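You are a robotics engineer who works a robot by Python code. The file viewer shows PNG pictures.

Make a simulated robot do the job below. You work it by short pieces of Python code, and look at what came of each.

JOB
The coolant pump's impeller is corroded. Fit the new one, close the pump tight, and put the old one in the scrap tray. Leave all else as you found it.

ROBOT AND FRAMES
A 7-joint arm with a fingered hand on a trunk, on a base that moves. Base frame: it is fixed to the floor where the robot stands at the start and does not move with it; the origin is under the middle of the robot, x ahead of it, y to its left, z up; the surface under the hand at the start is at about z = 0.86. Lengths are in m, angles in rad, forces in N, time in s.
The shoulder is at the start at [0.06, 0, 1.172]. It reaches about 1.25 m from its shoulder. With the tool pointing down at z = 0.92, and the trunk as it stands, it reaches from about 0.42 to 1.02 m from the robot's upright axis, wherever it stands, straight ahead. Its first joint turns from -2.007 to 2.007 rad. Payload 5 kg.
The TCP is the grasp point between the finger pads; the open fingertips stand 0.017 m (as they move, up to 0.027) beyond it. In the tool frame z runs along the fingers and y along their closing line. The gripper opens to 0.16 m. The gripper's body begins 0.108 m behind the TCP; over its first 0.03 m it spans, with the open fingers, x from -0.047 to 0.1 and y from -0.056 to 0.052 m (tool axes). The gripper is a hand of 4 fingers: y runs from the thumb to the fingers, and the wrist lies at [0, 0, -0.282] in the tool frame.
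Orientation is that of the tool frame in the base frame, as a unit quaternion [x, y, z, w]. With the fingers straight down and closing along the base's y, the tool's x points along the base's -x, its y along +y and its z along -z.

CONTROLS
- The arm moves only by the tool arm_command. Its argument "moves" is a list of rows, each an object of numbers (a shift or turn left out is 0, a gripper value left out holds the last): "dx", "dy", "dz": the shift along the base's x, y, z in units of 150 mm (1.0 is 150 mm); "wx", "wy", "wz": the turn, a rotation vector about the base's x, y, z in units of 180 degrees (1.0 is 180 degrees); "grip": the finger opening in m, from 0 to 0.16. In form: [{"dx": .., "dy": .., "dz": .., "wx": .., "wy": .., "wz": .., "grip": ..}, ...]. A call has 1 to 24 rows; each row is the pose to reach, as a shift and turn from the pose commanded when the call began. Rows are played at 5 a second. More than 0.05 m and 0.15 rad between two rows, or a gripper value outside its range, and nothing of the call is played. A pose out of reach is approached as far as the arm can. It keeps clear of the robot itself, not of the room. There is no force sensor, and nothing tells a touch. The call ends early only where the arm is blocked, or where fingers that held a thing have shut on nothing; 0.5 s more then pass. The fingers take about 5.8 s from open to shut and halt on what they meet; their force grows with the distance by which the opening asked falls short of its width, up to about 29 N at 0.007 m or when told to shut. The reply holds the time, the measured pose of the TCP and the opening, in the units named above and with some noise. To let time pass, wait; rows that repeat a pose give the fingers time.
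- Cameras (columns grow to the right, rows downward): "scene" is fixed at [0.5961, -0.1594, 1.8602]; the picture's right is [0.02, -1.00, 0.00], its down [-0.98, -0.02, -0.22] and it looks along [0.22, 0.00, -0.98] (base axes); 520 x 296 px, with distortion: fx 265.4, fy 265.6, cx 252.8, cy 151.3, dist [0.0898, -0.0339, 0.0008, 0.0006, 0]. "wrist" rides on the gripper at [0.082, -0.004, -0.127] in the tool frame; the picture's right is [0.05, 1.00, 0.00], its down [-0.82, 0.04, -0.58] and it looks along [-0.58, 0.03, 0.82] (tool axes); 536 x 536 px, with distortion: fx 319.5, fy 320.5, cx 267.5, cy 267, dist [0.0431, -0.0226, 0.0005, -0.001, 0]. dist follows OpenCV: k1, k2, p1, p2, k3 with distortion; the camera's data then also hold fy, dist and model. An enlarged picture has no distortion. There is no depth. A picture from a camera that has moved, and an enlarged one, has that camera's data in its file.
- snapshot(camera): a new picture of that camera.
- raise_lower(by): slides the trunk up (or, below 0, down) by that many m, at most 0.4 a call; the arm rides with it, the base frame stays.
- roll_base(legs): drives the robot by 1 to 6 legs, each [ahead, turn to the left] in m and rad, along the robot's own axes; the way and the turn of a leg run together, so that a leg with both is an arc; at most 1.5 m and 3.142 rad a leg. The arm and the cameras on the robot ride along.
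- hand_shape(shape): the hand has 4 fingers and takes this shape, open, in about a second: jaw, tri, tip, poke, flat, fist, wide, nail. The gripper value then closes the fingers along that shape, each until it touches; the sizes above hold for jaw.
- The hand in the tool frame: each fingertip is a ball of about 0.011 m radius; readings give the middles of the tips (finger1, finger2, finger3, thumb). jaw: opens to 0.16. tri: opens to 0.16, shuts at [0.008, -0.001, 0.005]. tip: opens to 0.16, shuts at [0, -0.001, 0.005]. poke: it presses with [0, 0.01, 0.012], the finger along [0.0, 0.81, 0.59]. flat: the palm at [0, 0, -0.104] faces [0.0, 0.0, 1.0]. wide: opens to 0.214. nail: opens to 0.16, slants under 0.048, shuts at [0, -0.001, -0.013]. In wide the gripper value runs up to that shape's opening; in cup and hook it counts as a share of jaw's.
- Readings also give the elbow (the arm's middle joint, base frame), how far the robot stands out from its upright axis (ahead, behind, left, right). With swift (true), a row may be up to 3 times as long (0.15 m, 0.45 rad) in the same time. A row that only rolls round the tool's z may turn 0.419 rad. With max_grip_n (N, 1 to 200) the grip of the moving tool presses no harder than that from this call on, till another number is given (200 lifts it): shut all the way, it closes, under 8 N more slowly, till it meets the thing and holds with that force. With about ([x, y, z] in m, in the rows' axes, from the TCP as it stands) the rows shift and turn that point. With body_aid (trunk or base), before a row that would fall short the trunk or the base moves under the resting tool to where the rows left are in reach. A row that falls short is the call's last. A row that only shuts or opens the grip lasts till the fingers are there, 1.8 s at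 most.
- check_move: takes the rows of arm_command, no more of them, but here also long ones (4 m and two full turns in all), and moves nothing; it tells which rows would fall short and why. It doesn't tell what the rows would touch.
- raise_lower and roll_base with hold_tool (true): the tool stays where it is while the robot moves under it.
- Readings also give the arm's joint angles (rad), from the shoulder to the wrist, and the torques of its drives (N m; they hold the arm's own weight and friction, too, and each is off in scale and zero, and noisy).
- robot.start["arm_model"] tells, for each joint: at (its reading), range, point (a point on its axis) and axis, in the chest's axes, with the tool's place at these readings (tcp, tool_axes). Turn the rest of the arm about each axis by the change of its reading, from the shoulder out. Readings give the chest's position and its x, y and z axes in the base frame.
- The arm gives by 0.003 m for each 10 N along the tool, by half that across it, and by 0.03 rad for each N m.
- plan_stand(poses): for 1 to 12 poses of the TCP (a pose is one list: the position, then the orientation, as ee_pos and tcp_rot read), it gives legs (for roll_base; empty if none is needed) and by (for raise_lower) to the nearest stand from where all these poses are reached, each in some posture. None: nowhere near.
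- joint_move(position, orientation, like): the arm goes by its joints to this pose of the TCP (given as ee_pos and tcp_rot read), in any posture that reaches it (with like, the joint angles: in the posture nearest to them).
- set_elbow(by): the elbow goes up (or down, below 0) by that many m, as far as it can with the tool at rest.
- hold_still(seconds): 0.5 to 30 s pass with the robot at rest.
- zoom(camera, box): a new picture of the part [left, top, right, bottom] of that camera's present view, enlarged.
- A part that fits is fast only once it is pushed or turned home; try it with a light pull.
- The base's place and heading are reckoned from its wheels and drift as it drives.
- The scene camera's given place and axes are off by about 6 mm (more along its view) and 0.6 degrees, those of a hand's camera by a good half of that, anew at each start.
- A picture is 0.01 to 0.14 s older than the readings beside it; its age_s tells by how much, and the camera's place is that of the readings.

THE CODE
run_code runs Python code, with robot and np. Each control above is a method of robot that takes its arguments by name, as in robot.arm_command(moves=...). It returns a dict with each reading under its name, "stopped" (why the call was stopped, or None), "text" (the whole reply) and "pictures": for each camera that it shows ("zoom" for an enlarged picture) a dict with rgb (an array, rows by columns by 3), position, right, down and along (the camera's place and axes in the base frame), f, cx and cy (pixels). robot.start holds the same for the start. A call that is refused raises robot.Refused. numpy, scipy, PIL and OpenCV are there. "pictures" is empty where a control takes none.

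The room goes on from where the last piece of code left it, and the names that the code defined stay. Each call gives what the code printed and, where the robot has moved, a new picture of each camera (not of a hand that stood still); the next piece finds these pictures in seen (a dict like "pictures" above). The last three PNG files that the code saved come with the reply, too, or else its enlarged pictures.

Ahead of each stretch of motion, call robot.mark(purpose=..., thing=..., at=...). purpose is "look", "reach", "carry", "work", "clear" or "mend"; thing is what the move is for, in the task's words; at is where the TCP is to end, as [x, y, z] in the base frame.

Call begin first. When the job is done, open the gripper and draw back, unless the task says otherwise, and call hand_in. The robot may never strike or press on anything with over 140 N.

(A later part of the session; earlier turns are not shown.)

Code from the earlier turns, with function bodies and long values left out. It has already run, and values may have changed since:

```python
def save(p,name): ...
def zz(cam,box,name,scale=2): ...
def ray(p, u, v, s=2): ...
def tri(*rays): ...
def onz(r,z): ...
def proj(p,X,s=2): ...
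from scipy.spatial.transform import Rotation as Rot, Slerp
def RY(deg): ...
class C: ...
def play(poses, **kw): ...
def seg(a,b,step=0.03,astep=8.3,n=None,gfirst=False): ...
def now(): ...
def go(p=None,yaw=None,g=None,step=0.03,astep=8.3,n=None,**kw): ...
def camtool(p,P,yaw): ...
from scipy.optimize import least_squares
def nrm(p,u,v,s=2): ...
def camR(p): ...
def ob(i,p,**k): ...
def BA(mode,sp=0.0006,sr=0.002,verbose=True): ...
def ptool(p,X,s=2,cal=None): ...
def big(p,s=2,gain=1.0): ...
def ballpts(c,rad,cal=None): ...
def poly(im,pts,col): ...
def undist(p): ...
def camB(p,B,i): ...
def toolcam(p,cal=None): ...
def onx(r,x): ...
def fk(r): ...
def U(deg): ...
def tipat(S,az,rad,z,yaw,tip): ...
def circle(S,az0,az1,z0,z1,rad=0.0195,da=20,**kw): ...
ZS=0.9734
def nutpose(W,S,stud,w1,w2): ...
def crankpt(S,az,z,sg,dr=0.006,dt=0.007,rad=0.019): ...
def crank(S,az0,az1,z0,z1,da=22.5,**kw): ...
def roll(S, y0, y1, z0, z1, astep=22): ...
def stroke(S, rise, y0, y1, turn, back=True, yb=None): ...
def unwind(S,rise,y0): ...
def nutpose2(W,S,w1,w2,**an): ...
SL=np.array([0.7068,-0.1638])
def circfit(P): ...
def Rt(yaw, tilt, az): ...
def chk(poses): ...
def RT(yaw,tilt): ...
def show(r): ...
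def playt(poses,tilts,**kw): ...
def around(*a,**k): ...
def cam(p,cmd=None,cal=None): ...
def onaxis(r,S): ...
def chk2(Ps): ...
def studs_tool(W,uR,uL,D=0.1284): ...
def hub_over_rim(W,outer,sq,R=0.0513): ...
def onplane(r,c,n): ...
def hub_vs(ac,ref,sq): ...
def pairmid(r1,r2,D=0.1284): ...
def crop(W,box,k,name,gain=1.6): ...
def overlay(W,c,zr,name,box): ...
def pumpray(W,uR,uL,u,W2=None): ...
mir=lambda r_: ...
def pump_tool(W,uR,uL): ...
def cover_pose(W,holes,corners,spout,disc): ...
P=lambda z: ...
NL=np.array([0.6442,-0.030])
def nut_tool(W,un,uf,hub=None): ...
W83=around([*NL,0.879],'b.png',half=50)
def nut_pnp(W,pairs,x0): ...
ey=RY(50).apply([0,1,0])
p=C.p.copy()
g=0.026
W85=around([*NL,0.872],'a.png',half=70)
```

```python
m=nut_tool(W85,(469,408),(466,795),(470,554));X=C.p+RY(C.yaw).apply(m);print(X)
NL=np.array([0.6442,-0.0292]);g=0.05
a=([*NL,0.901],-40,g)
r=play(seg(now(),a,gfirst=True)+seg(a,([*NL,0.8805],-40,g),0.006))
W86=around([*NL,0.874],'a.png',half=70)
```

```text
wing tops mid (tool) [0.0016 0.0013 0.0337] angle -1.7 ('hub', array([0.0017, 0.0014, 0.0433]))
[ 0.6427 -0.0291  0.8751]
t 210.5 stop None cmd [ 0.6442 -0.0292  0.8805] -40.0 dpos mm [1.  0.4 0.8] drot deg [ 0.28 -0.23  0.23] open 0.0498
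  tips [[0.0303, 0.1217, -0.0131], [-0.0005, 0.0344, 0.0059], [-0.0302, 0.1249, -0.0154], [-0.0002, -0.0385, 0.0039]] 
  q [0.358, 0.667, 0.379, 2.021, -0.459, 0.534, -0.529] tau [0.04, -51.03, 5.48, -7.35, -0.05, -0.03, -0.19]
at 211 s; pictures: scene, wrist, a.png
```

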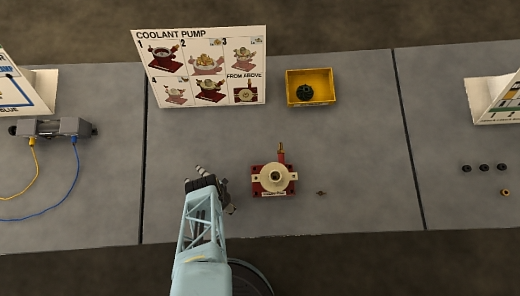

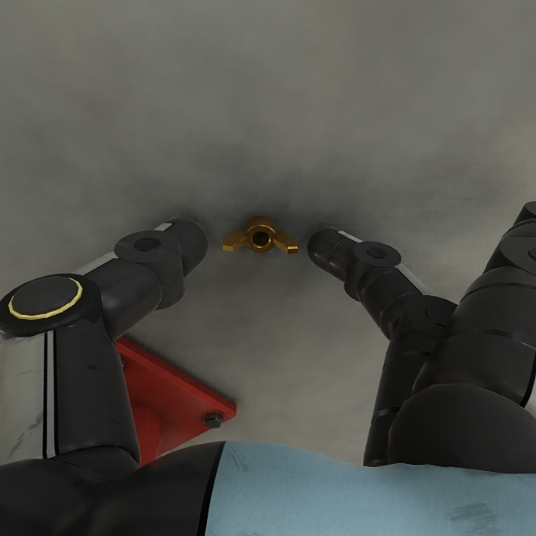

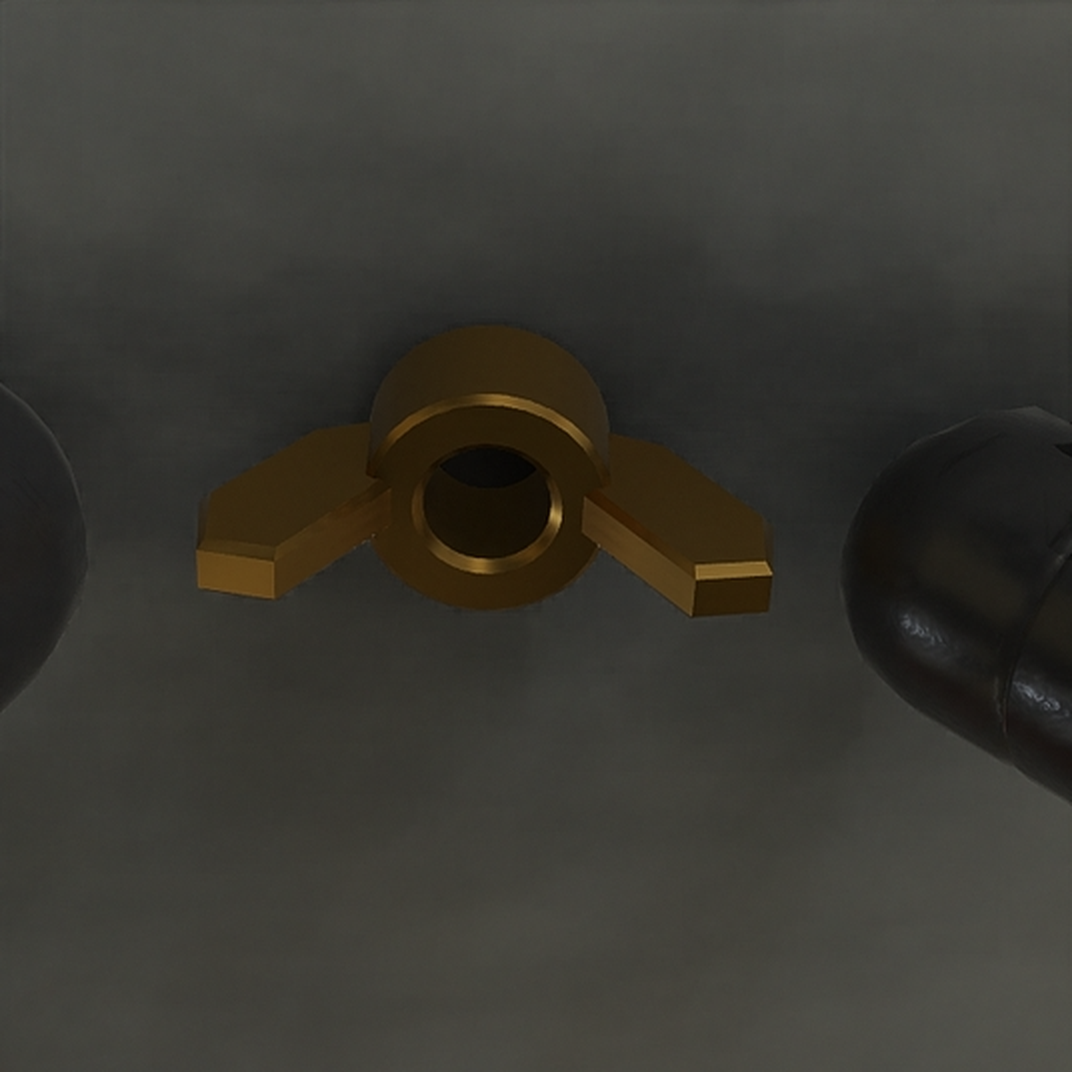

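```python
m=nut_tool(W86,(236,575),(731,597),(487,508))
def wingpairs(L,Rr,hub=None,low=None):
    # L,R: top-face corners outer-near, inner-near, inner-far, outer-far
    out=[]
    for s_,cs in ((-1,L),(1,Rr)):
        for u,P in zip(cs,[(1.4,18.3,19.7),(1.4,13.4,20.5),(-1.4,13.4,20.5),(-1.4,18.3,19.7)]):
            if u is not None: out.append((u,(P[0],s_*P[1],P[2])))
    if hub is not None: out.append((hub,(0,0,10.6)))
    if low is not None: out.append((low,(8.45,0,0.5)))
    return out
x=nut_pnp(W86,wingpairs([(196,550),(275,560),(275,599),(198,588)],[(771,575),(695,580),(691,617),(768,612)],(487,508),(494,325)),[0,0,0.024,0,0,0])
```

```text
wing tops mid (tool) [0.0007 0.0015 0.0029] angle -89.8 ('hub', array([0.0008, 0.0015, 0.0125]))
bottom centre (tool) [0.0016 0.0014 0.022 ] rot deg [0.1595 0.4729 0.2757] up [-0.0083  0.0028 -1.    ] rms 0.8059614468199882
at 211 s; pictures: none, as the robot has not moved
```

```python
p=C.p+RY(C.yaw).apply([0.0006,0.0008,0.0005])
r=go(p,g=0.043,n=2)
W87=around([*NL,0.874],'a.png',half=70)
```

```text
t 211.6 stop None cmd [ 0.6443 -0.0282  0.88  ] -40.0 dpos mm [1.9 1.9 0.9] drot deg [ 0.18 -0.19  0.23] open 0.0428
  tips [[0.0302, 0.1248, -0.0142], [-0.0003, 0.0308, 0.0062], [-0.0299, 0.122, -0.0114], [-0.0001, -0.0341, 0.0041]] 
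  q [0.354, 0.667, 0.379, 2.018, -0.459, 0.534, -0.525] tau [0.37, -50.39, 4.84, -8.15, 0.2, -0.17, -0.22]
at 212 s; pictures: scene, wrist, a.png
```

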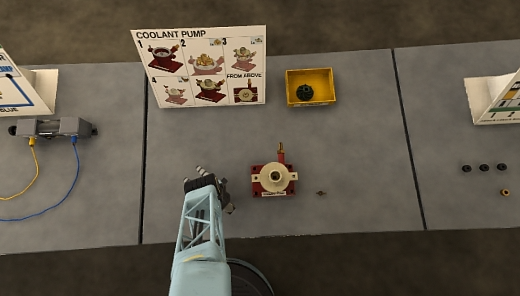

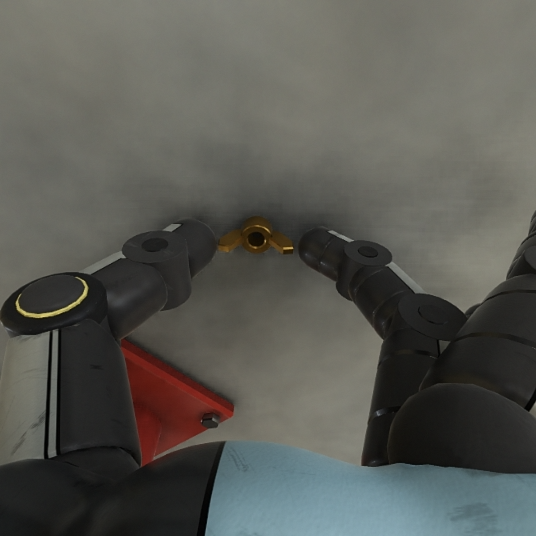

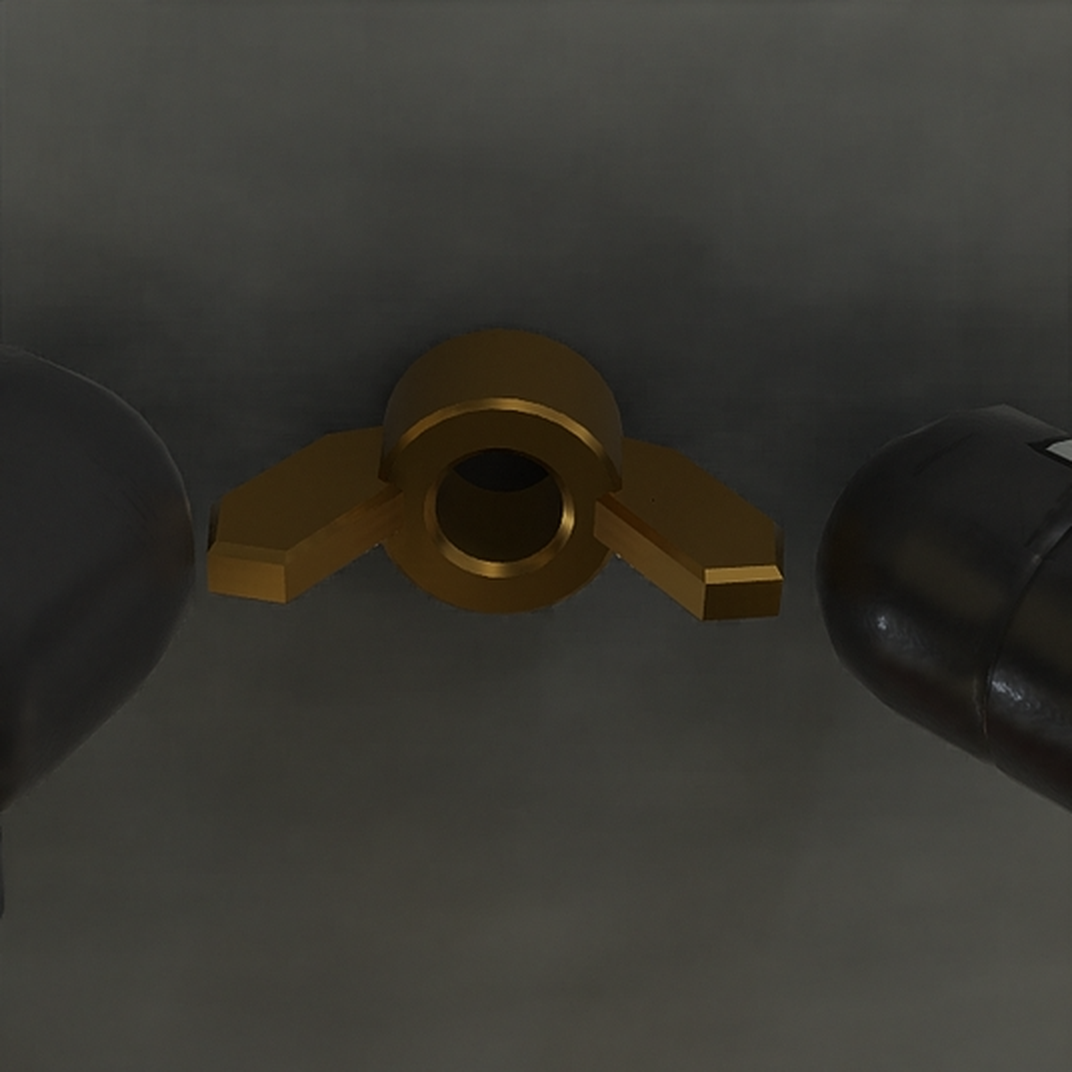

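```python
r=go(g=0.03,max_grip_n=4)
W88=around([*NL,0.874],'a.png',half=70)
t=r['fingertips']
if t[1][1]-t[3][1]>0.054:
    robot.mark(purpose='carry',thing='left wing nut',at=[*SL,0.988])
    r=go(C.p+[0,0,0.005],n=2)
    W89=around([*NL,0.879],'b.png',half=70)
```

```text
t 212.7 stop None cmd [ 0.6443 -0.0282  0.88  ] -40.0 dpos mm [1.7 1.9 0.8] drot deg [ 0.24 -0.33  0.23] open 0.0344
  tips [[0.0298, 0.1167, -0.009], [-0.0004, 0.0278, 0.0062], [-0.0298, 0.1131, -0.0047], [-0.0009, -0.0309, 0.0045]] 
  q [0.354, 0.668, 0.379, 2.018, -0.459, 0.534, -0.525] tau [0.58, -50.76, 5.14, -8.39, 0.26, 0.03, -0.16]
t 213.5 stop None cmd [ 0.6443 -0.0282  0.885 ] -40.0 dpos mm [0.6 1.3 0.6] drot deg [ 0.18 -0.19  0.23] open 0.0341
  tips [[0.0293, 0.1059, -0.0009], [-0.0001, 0.0261, 0.006], [-0.0301, 0.107, -0.0025], [-0.0009, -0.0309, 0.0045]] 
  q [0.358, 0.66, 0.382, 2.021, -0.456, 0.539, -0.529] tau [0.27, -50.52, 4.98, -8.82, 0.2, -0.12, -0.24]
at 214 s; pictures: scene, wrist, a.png, b.png
```

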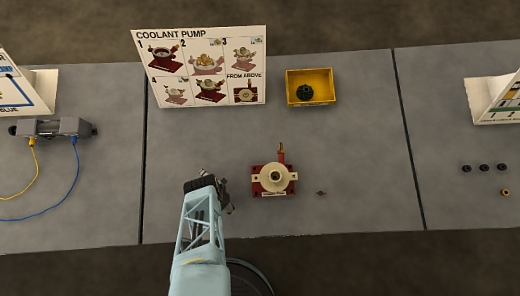

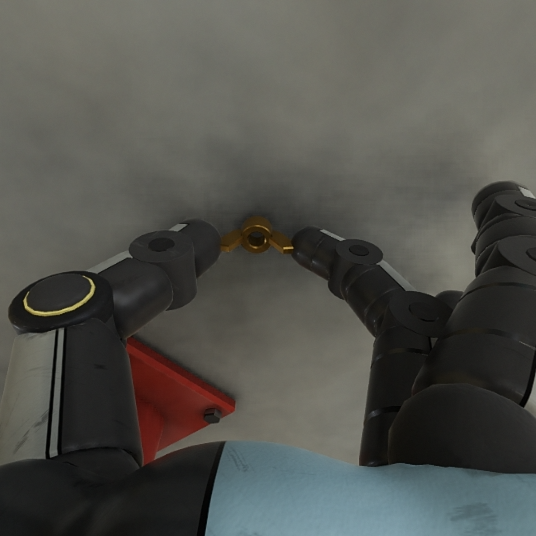

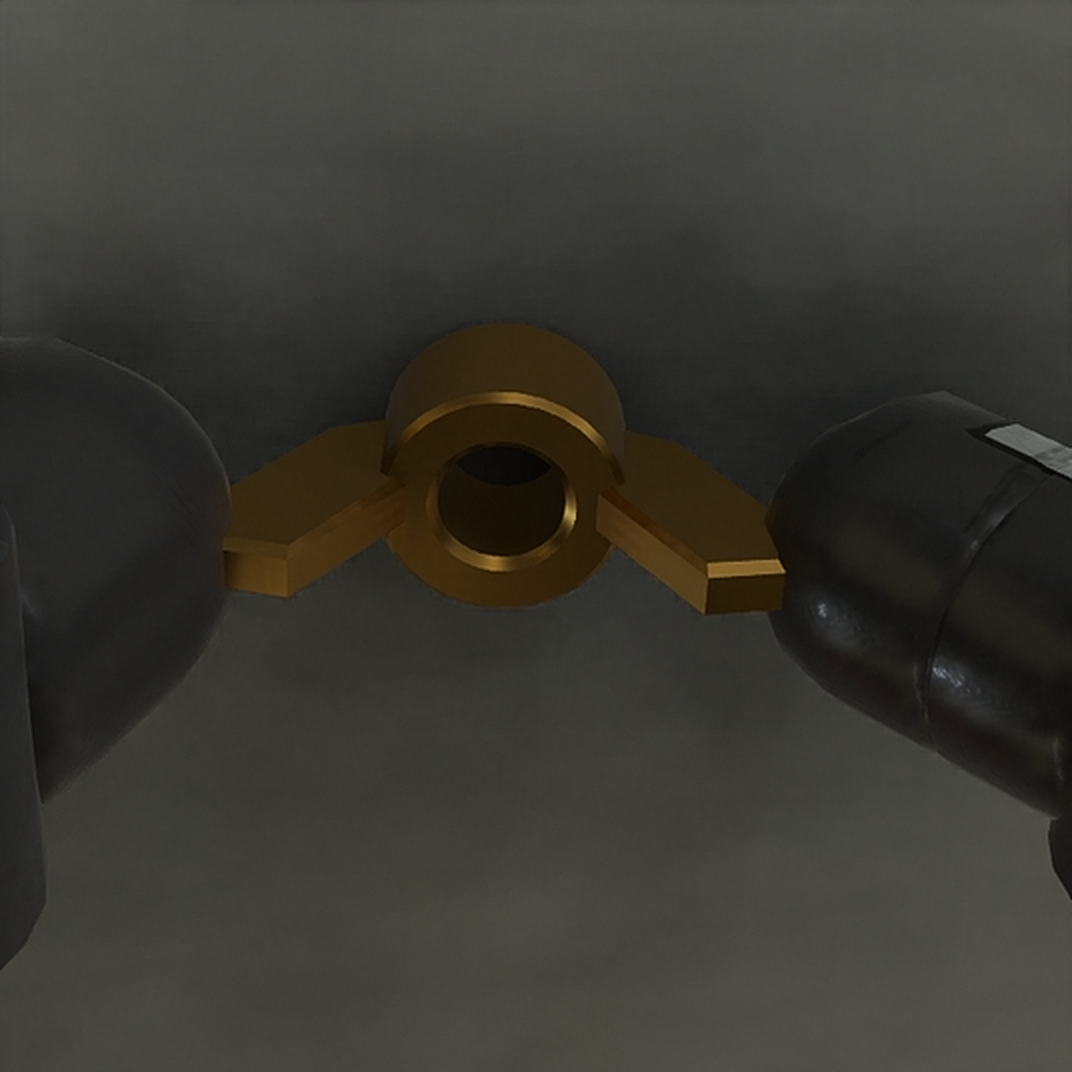

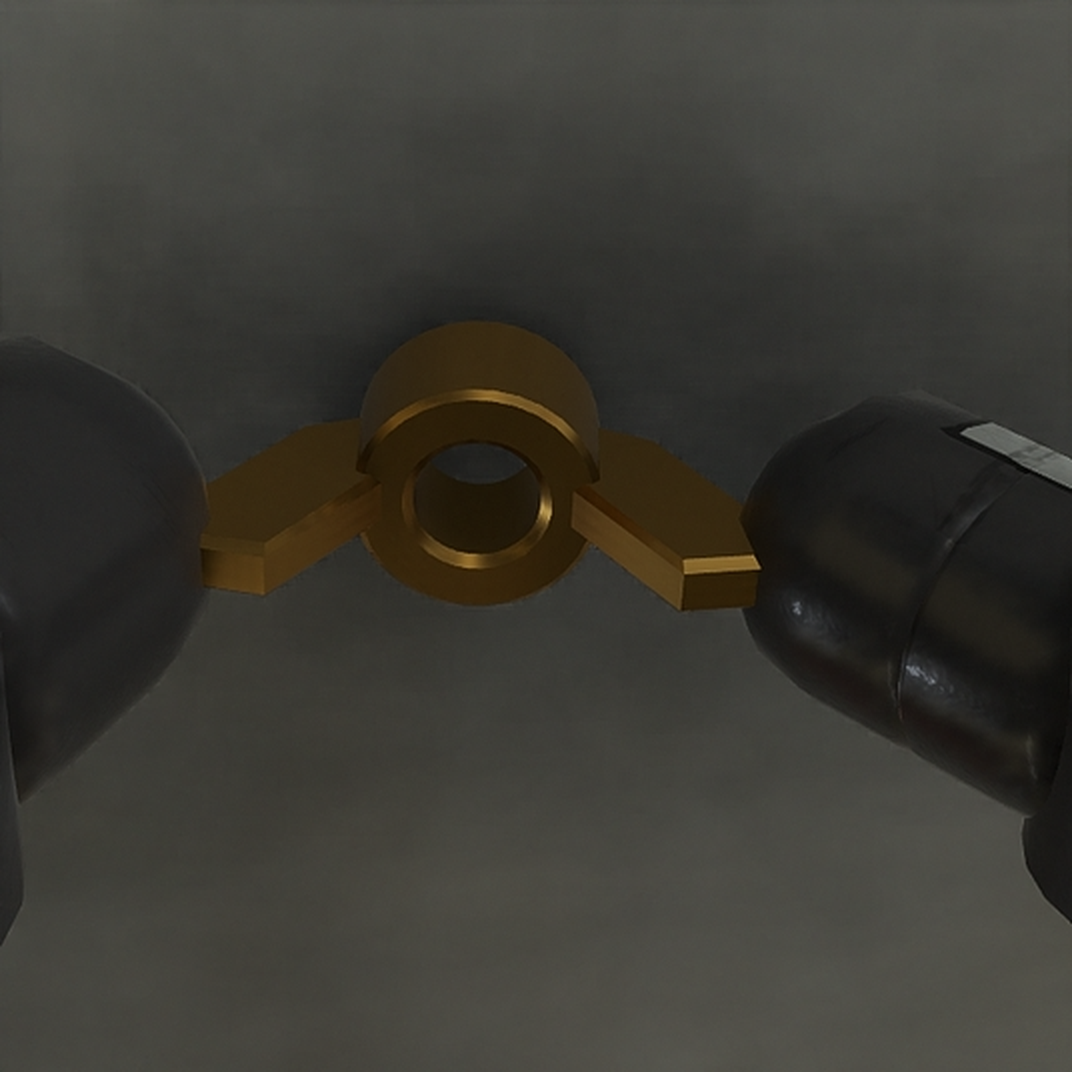

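```python
a=([0.646,-0.033,0.92],-40,C.g);b=([0.66,-0.06,1.01],-36,C.g);c=([0.695,-0.14,1.032],-30,C.g);d=([*SL,1.02],-30,C.g)
r=play(seg(now(),a,0.018)+seg(a,b,0.028)+seg(b,c,0.028)+seg(c,d,0.012))
W90=around([*SL,0.992],'a.png',half=55)
```

```text
t 216.6 stop None cmd [ 0.7068 -0.1638  1.02  ] -30.0 dpos mm [-0.5 -0.3 -0.5] drot deg [ 0.14  0.08 -0.27] open 0.0341
  tips [[0.0293, 0.1059, -0.0009], [-0.0001, 0.0261, 0.006], [-0.0297, 0.1058, -0.0015], [-0.0009, -0.0309, 0.0045]] 
  q [0.637, 0.597, 0.522, 1.759, -0.367, 0.885, -0.997] tau [-0.13, -52.28, 6.59, -12.12, 0.08, 0.02, -0.22]
at 217 s; pictures: scene, wrist, a.png
```

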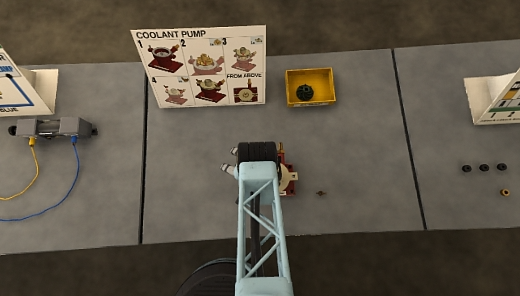

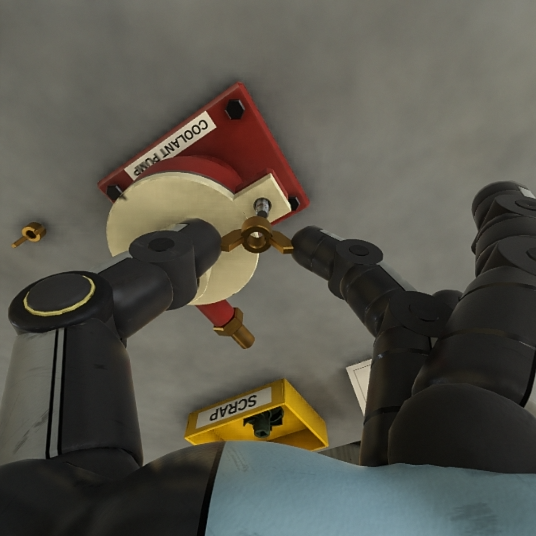

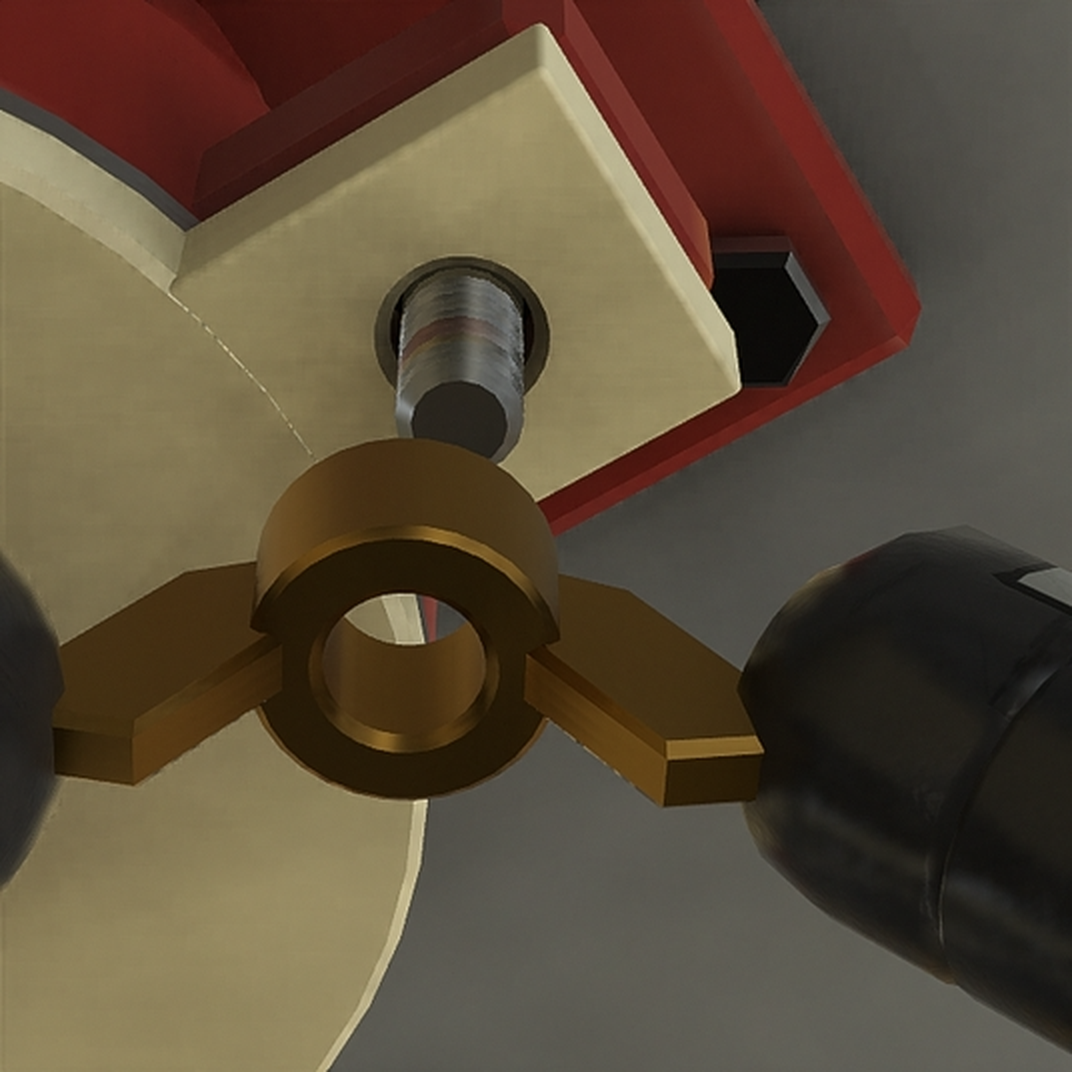

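```python
x=nut_pnp(W90,wingpairs([None,(133,736),(133,785),None],[(763,755),(667,759),(663,807),(759,801)],(403,671),(411,438)),[0,0,0.024,0,0,0])
t=toolcam(W90);zs=C.p[2]-ZS
st=onz(ray(t,459,424),zs);an=[onz(ray(t,*u),zs+0.0127) for u in [(548,66),(741,388),(175,291),(462,336)]];print('stud',st,'hole',an[3],'ear width',np.linalg.norm(an[0]-an[1]))
REL=[st-a_ for a_ in an]
d=RY(C.yaw).apply([*(st-x[:3])[:2],0]);print(d)
p=C.p+d*0.7;p[2]=0.9985
r=go(p,step=0.006)
W91=around([*SL,0.972],'a.png',half=60)
```

```text
bottom centre (tool) [ 0.001  -0.0009  0.0223] rot deg [0.8944 0.1689 0.6064] up [-0.003   0.0156 -0.9999] rms 0.6908648792727663
stud [-0.0019  0.0018  0.0466] hole [-0.0018  0.0019  0.0593] ear width 0.025510836582031866
[0.0038 0.001  0.    ]
t 217.8 stop None cmd [ 0.7095 -0.1631  0.9985] -30.0 dpos mm [-1.3  2.1  0.8] drot deg [ 0.14  0.08 -0.27] open 0.0341
  tips [[0.0293, 0.1059, -0.0009], [-0.0001, 0.0261, 0.006], [-0.0297, 0.1058, -0.0015], [-0.0009, -0.0309, 0.0045]] 
  q [0.618, 0.625, 0.506, 1.763, -0.384, 0.855, -0.981] tau [-0.7, -52.06, 5.92, -12.51, 0.11, -0.06, -0.1]
at 218 s; pictures: scene, wrist, a.png
```

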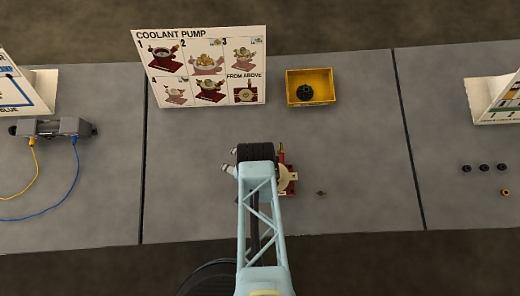

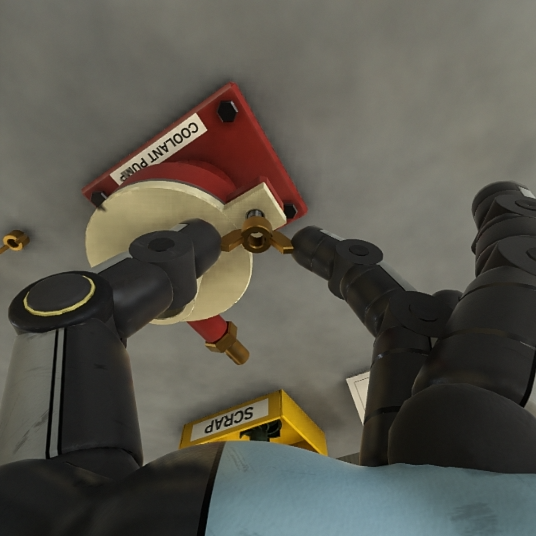

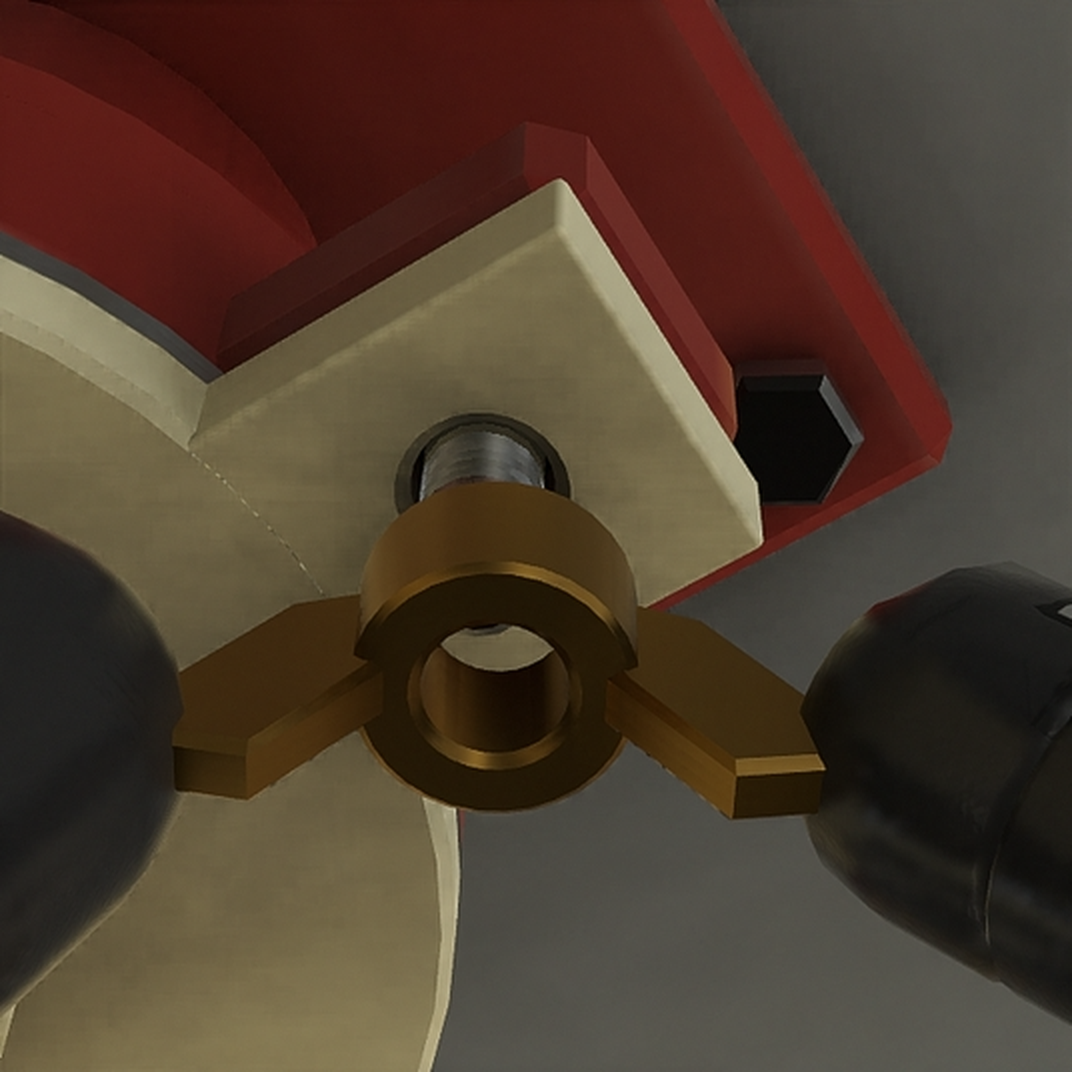

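```python
x=nut_pnp(W91,wingpairs([None,(247,755),(247,799),None],[(824,771),(737,776),(732,819),(820,814)],(494,695),(502,481)),[0,0,0.024,0,0,0])
t=toolcam(W91);zs=C.p[2]-ZS
for dz in (-0.001,0,0.001):
    an2=[onz(ray(t,*u),zs+0.0127+dz) for u in [(565,231),(762,542),(189,446),(483,490)]];print(dz,[np.round((a_+r_)*1000,1).tolist() for a_,r_ in zip(an2,REL)],np.linalg.norm(an2[1]-an2[2])/np.linalg.norm(an[1]-an[2]))
```

```text
bottom centre (tool) [ 0.0009 -0.0009  0.0225] rot deg [0.8886 0.2601 0.5765] up [-0.0046  0.0155 -0.9999] rms 0.5319019248966201
-0.001 [[0.4, -2.3, 24.1], [1.1, -2.5, 24.1], [1.1, -2.3, 24.1], [1.1, -2.2, 24.1]] 0.9934247674967672
0 [[0.0, -2.3, 25.1], [0.6, -2.4, 25.1], [0.6, -2.4, 25.1], [0.6, -2.2, 25.1]] 0.9993663404082967
0.001 [[-0.4, -2.3, 26.1], [0.1, -2.3, 26.1], [0.1, -2.5, 26.1], [0.1, -2.2, 26.1]] 1.0053079133198264
at 218 s; pictures: none, as the robot has not moved
```

```python
p=C.p+RY(C.yaw).apply([-0.0002,-0.0008,0.0015])
r=go(p,n=1)
W92=around([*SL,0.972],'a.png',half=60)
```

```text
t 218.4 stop None cmd [ 0.7093 -0.1639  0.997 ] -30.0 dpos mm [-0.7  0.7  2. ] drot deg [ 0.11 -0.03 -0.27] open 0.0341
  tips [[0.0293, 0.1059, -0.0009], [-0.0001, 0.0261, 0.006], [-0.0297, 0.1058, -0.0015], [-0.0009, -0.0309, 0.0045]] 
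  q [0.62, 0.625, 0.506, 1.761, -0.384, 0.853, -0.983] tau [-0.3, -51.51, 7.01, -11.94, 0.16, -0.2, -0.22]
at 218 s; pictures: scene, wrist, a.png
```

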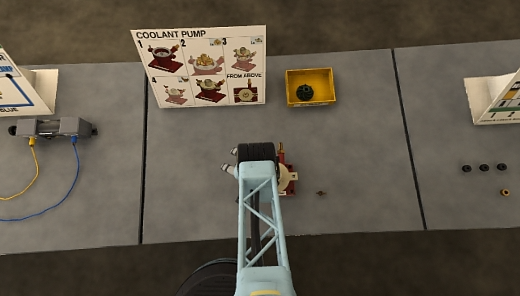

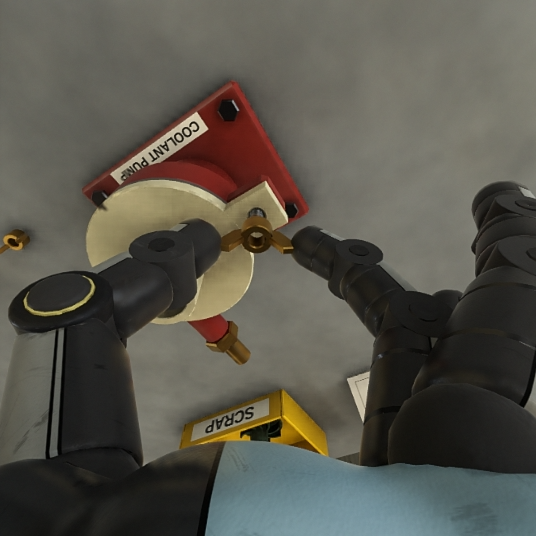

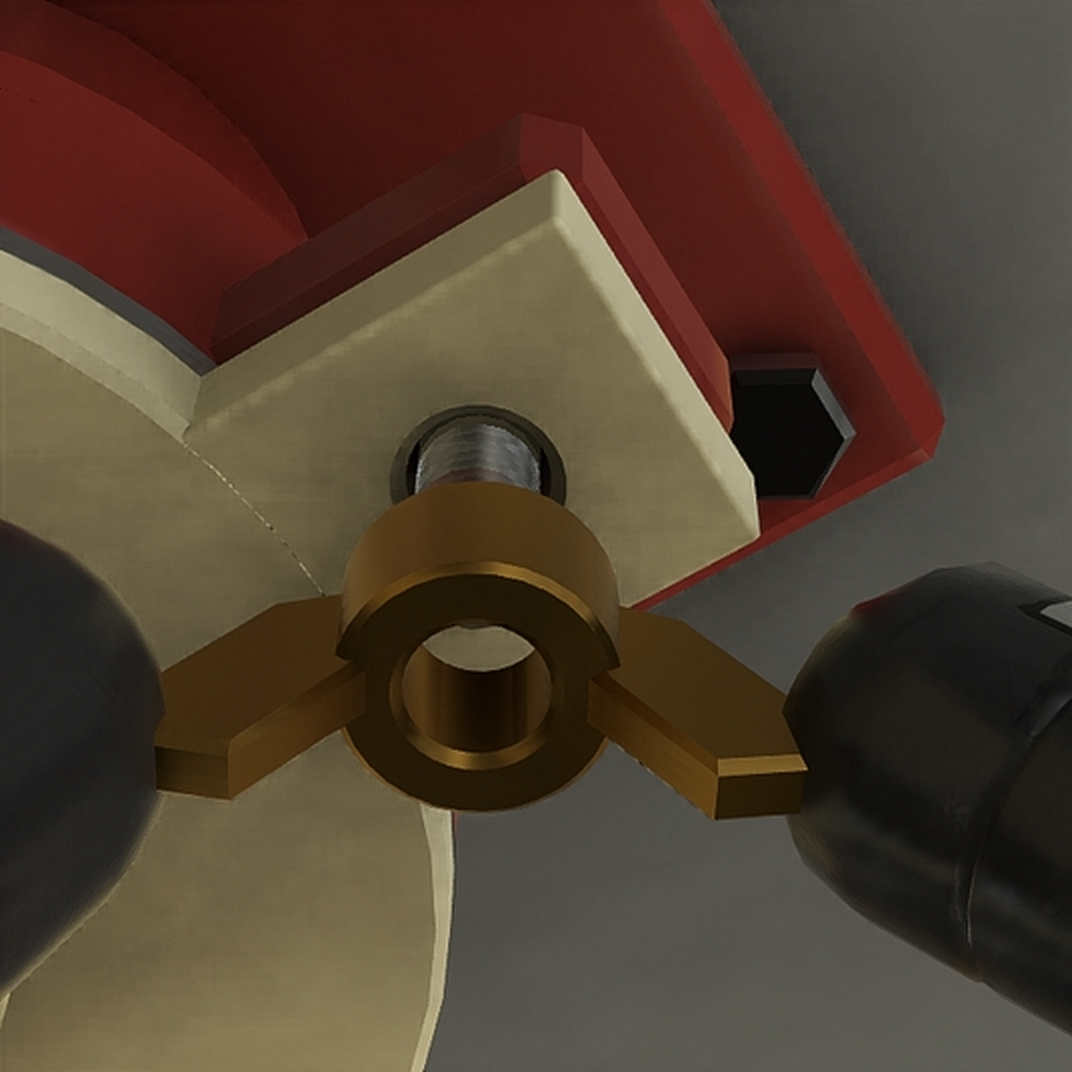

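```python
p=C.p.copy();p[2]=0.9905
r=go(p,step=0.0017)
W93=around([*SL,0.972],'a.png',half=60)
```

```text
t 219.7 stop None cmd [ 0.7093 -0.1639  0.9905] -30.0 dpos mm [-0.5  1.5 -0.2] drot deg [ 0.14  0.08 -0.27] open 0.0341
  tips [[0.0293, 0.1059, -0.0009], [-0.0001, 0.0261, 0.006], [-0.0297, 0.1058, -0.0015], [-0.0009, -0.0309, 0.0045]] 
  q [0.616, 0.635, 0.499, 1.768, -0.389, 0.84, -0.977] tau [0.32, -54.92, 7.19, -12.79, 0.24, -0.27, -0.13]
at 220 s; pictures: scene, wrist, a.png
```

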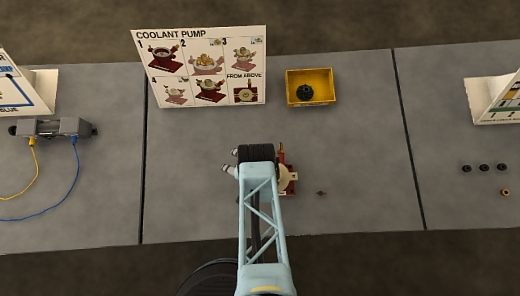

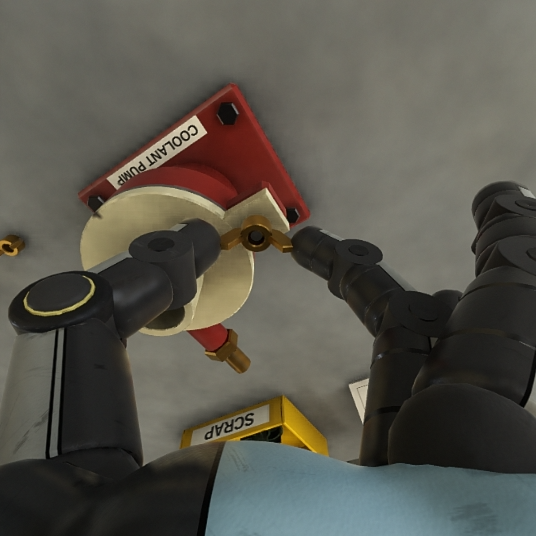

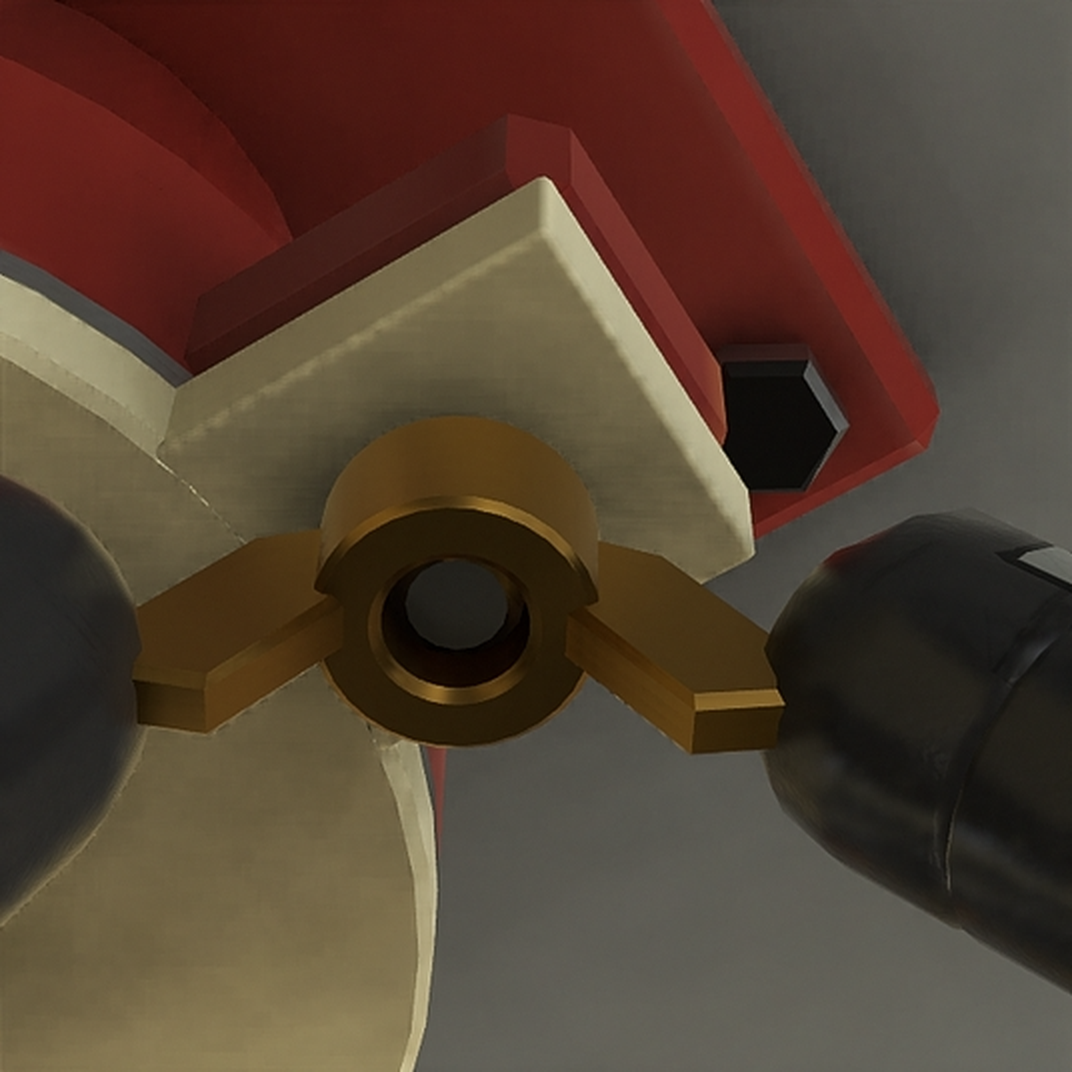

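```python
robot.mark(purpose='work',thing='left wing nut: screw on',at=[*SL,0.988])
off=np.array([0.0009,-0.0009,0]);s0=C.p+RY(C.yaw).apply(off);s1=np.array([*SL,0]);y0=C.yaw;y1=-141
rows=[(np.array([*C.p[:2],0.9878]),y0,C.g)];n=14
for k in range(1,n+1):
    y=y0+(y1-y0)*k/n;p=s0+(s1-s0)*min(1,2*k/n)-RY(y).apply(off);p[2]=0.9878-0.0004*k/n;rows.append((p,y,C.g))
r=play(rows)
W94=around([*SL,0.972],'a.png',half=60)
```

```text
t 223.2 stop None cmd [ 0.7067 -0.1651  0.9874] -141.0 dpos mm [-0.2  1.3  0.8] drot deg [-0.07 -0.15 -0.21] open 0.0306
  tips [[0.0298, 0.1242, -0.0158], [-0.0001, 0.0261, 0.006], [-0.0299, 0.1242, -0.0146], [0.0001, -0.0273, 0.003]] 
  q [0.264, 0.581, 0.019, 1.772, -0.014, 0.785, 0.656] tau [-0.95, -52.55, -0.22, -12.14, 0.01, -0.12, -0.26]
at 223 s; pictures: scene, wrist, a.png
```

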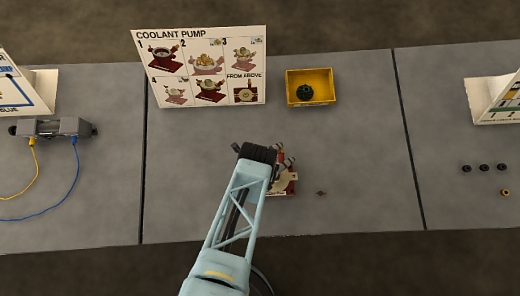

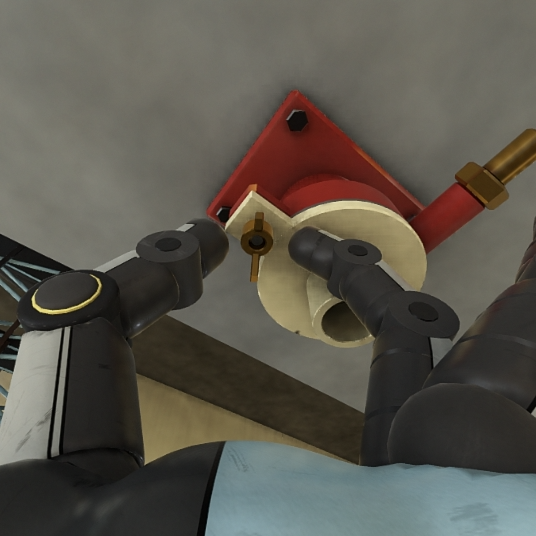

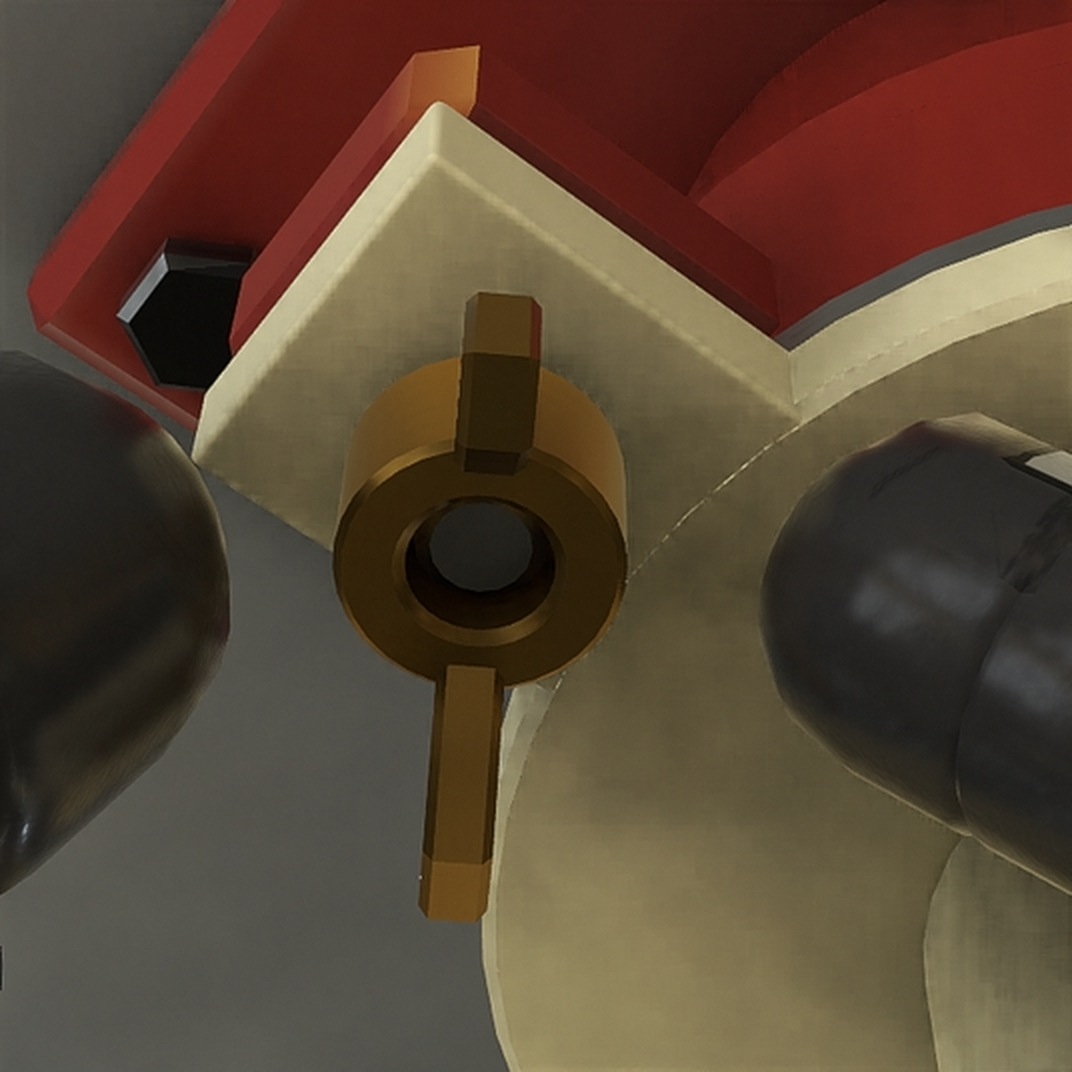

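```python
nutpose(W94,SL,(481,545),(454,891),(497,401))
p=np.array([*SL,0.993]);g=0.007
r=play([(p,-141,g),(p,-141,g)]+seg((p,-141,g),(p,-171,g),n=3)+seg((p,-171,g),(p,-292,g),astep=18),max_grip_n=15)
W95=around([*SL,0.974],'a.png',half=70,scale=1)
W96=unwind(SL,0.0047,88)
```

```text
wingtop over stud 12.38 mm  az -143.6  span 32.2 err 0.03 camoff [0.8 1.2 0. ]
t 226.0 stop None cmd [ 0.7068 -0.1638  0.993 ] -292.0 dpos mm [-1.6  1.8  2. ] drot deg [ 0.32 -0.06 -0.17] open 0.0058
  tips [[0.0299, 0.0995, 0.0018], [-0.0001, 0.0095, 0.0052], [-0.0303, 0.1002, 0.0019], [-0.0002, -0.0124, 0.0022]] 
  q [-0.199, 0.656, -0.609, 1.772, 0.482, 0.867, 2.897] tau [-0.69, -51.05, -8.34, -11.51, 0.13, -0.39, -0.18]
t 230.4 stop None cmd [ 0.7068 -0.1638  1.0082] 88.0 dpos mm [0.9 1.6 1. ] drot deg [0.   0.16 0.22] open 0.0078
  tips [[0.0311, 0.1242, -0.0147], [0.0003, 0.0143, 0.0064], [-0.0297, 0.1244, -0.0152], [-0.0003, -0.0159, 0.0036]] 
  q [0.906, 0.777, 0.948, 1.761, -0.737, 1.007, -2.78] tau [-0.1, -51.34, 13.48, -10.19, 0.18, 0.0, -0.3]
at 230 s; pictures: scene, wrist, a.png, b.png
```

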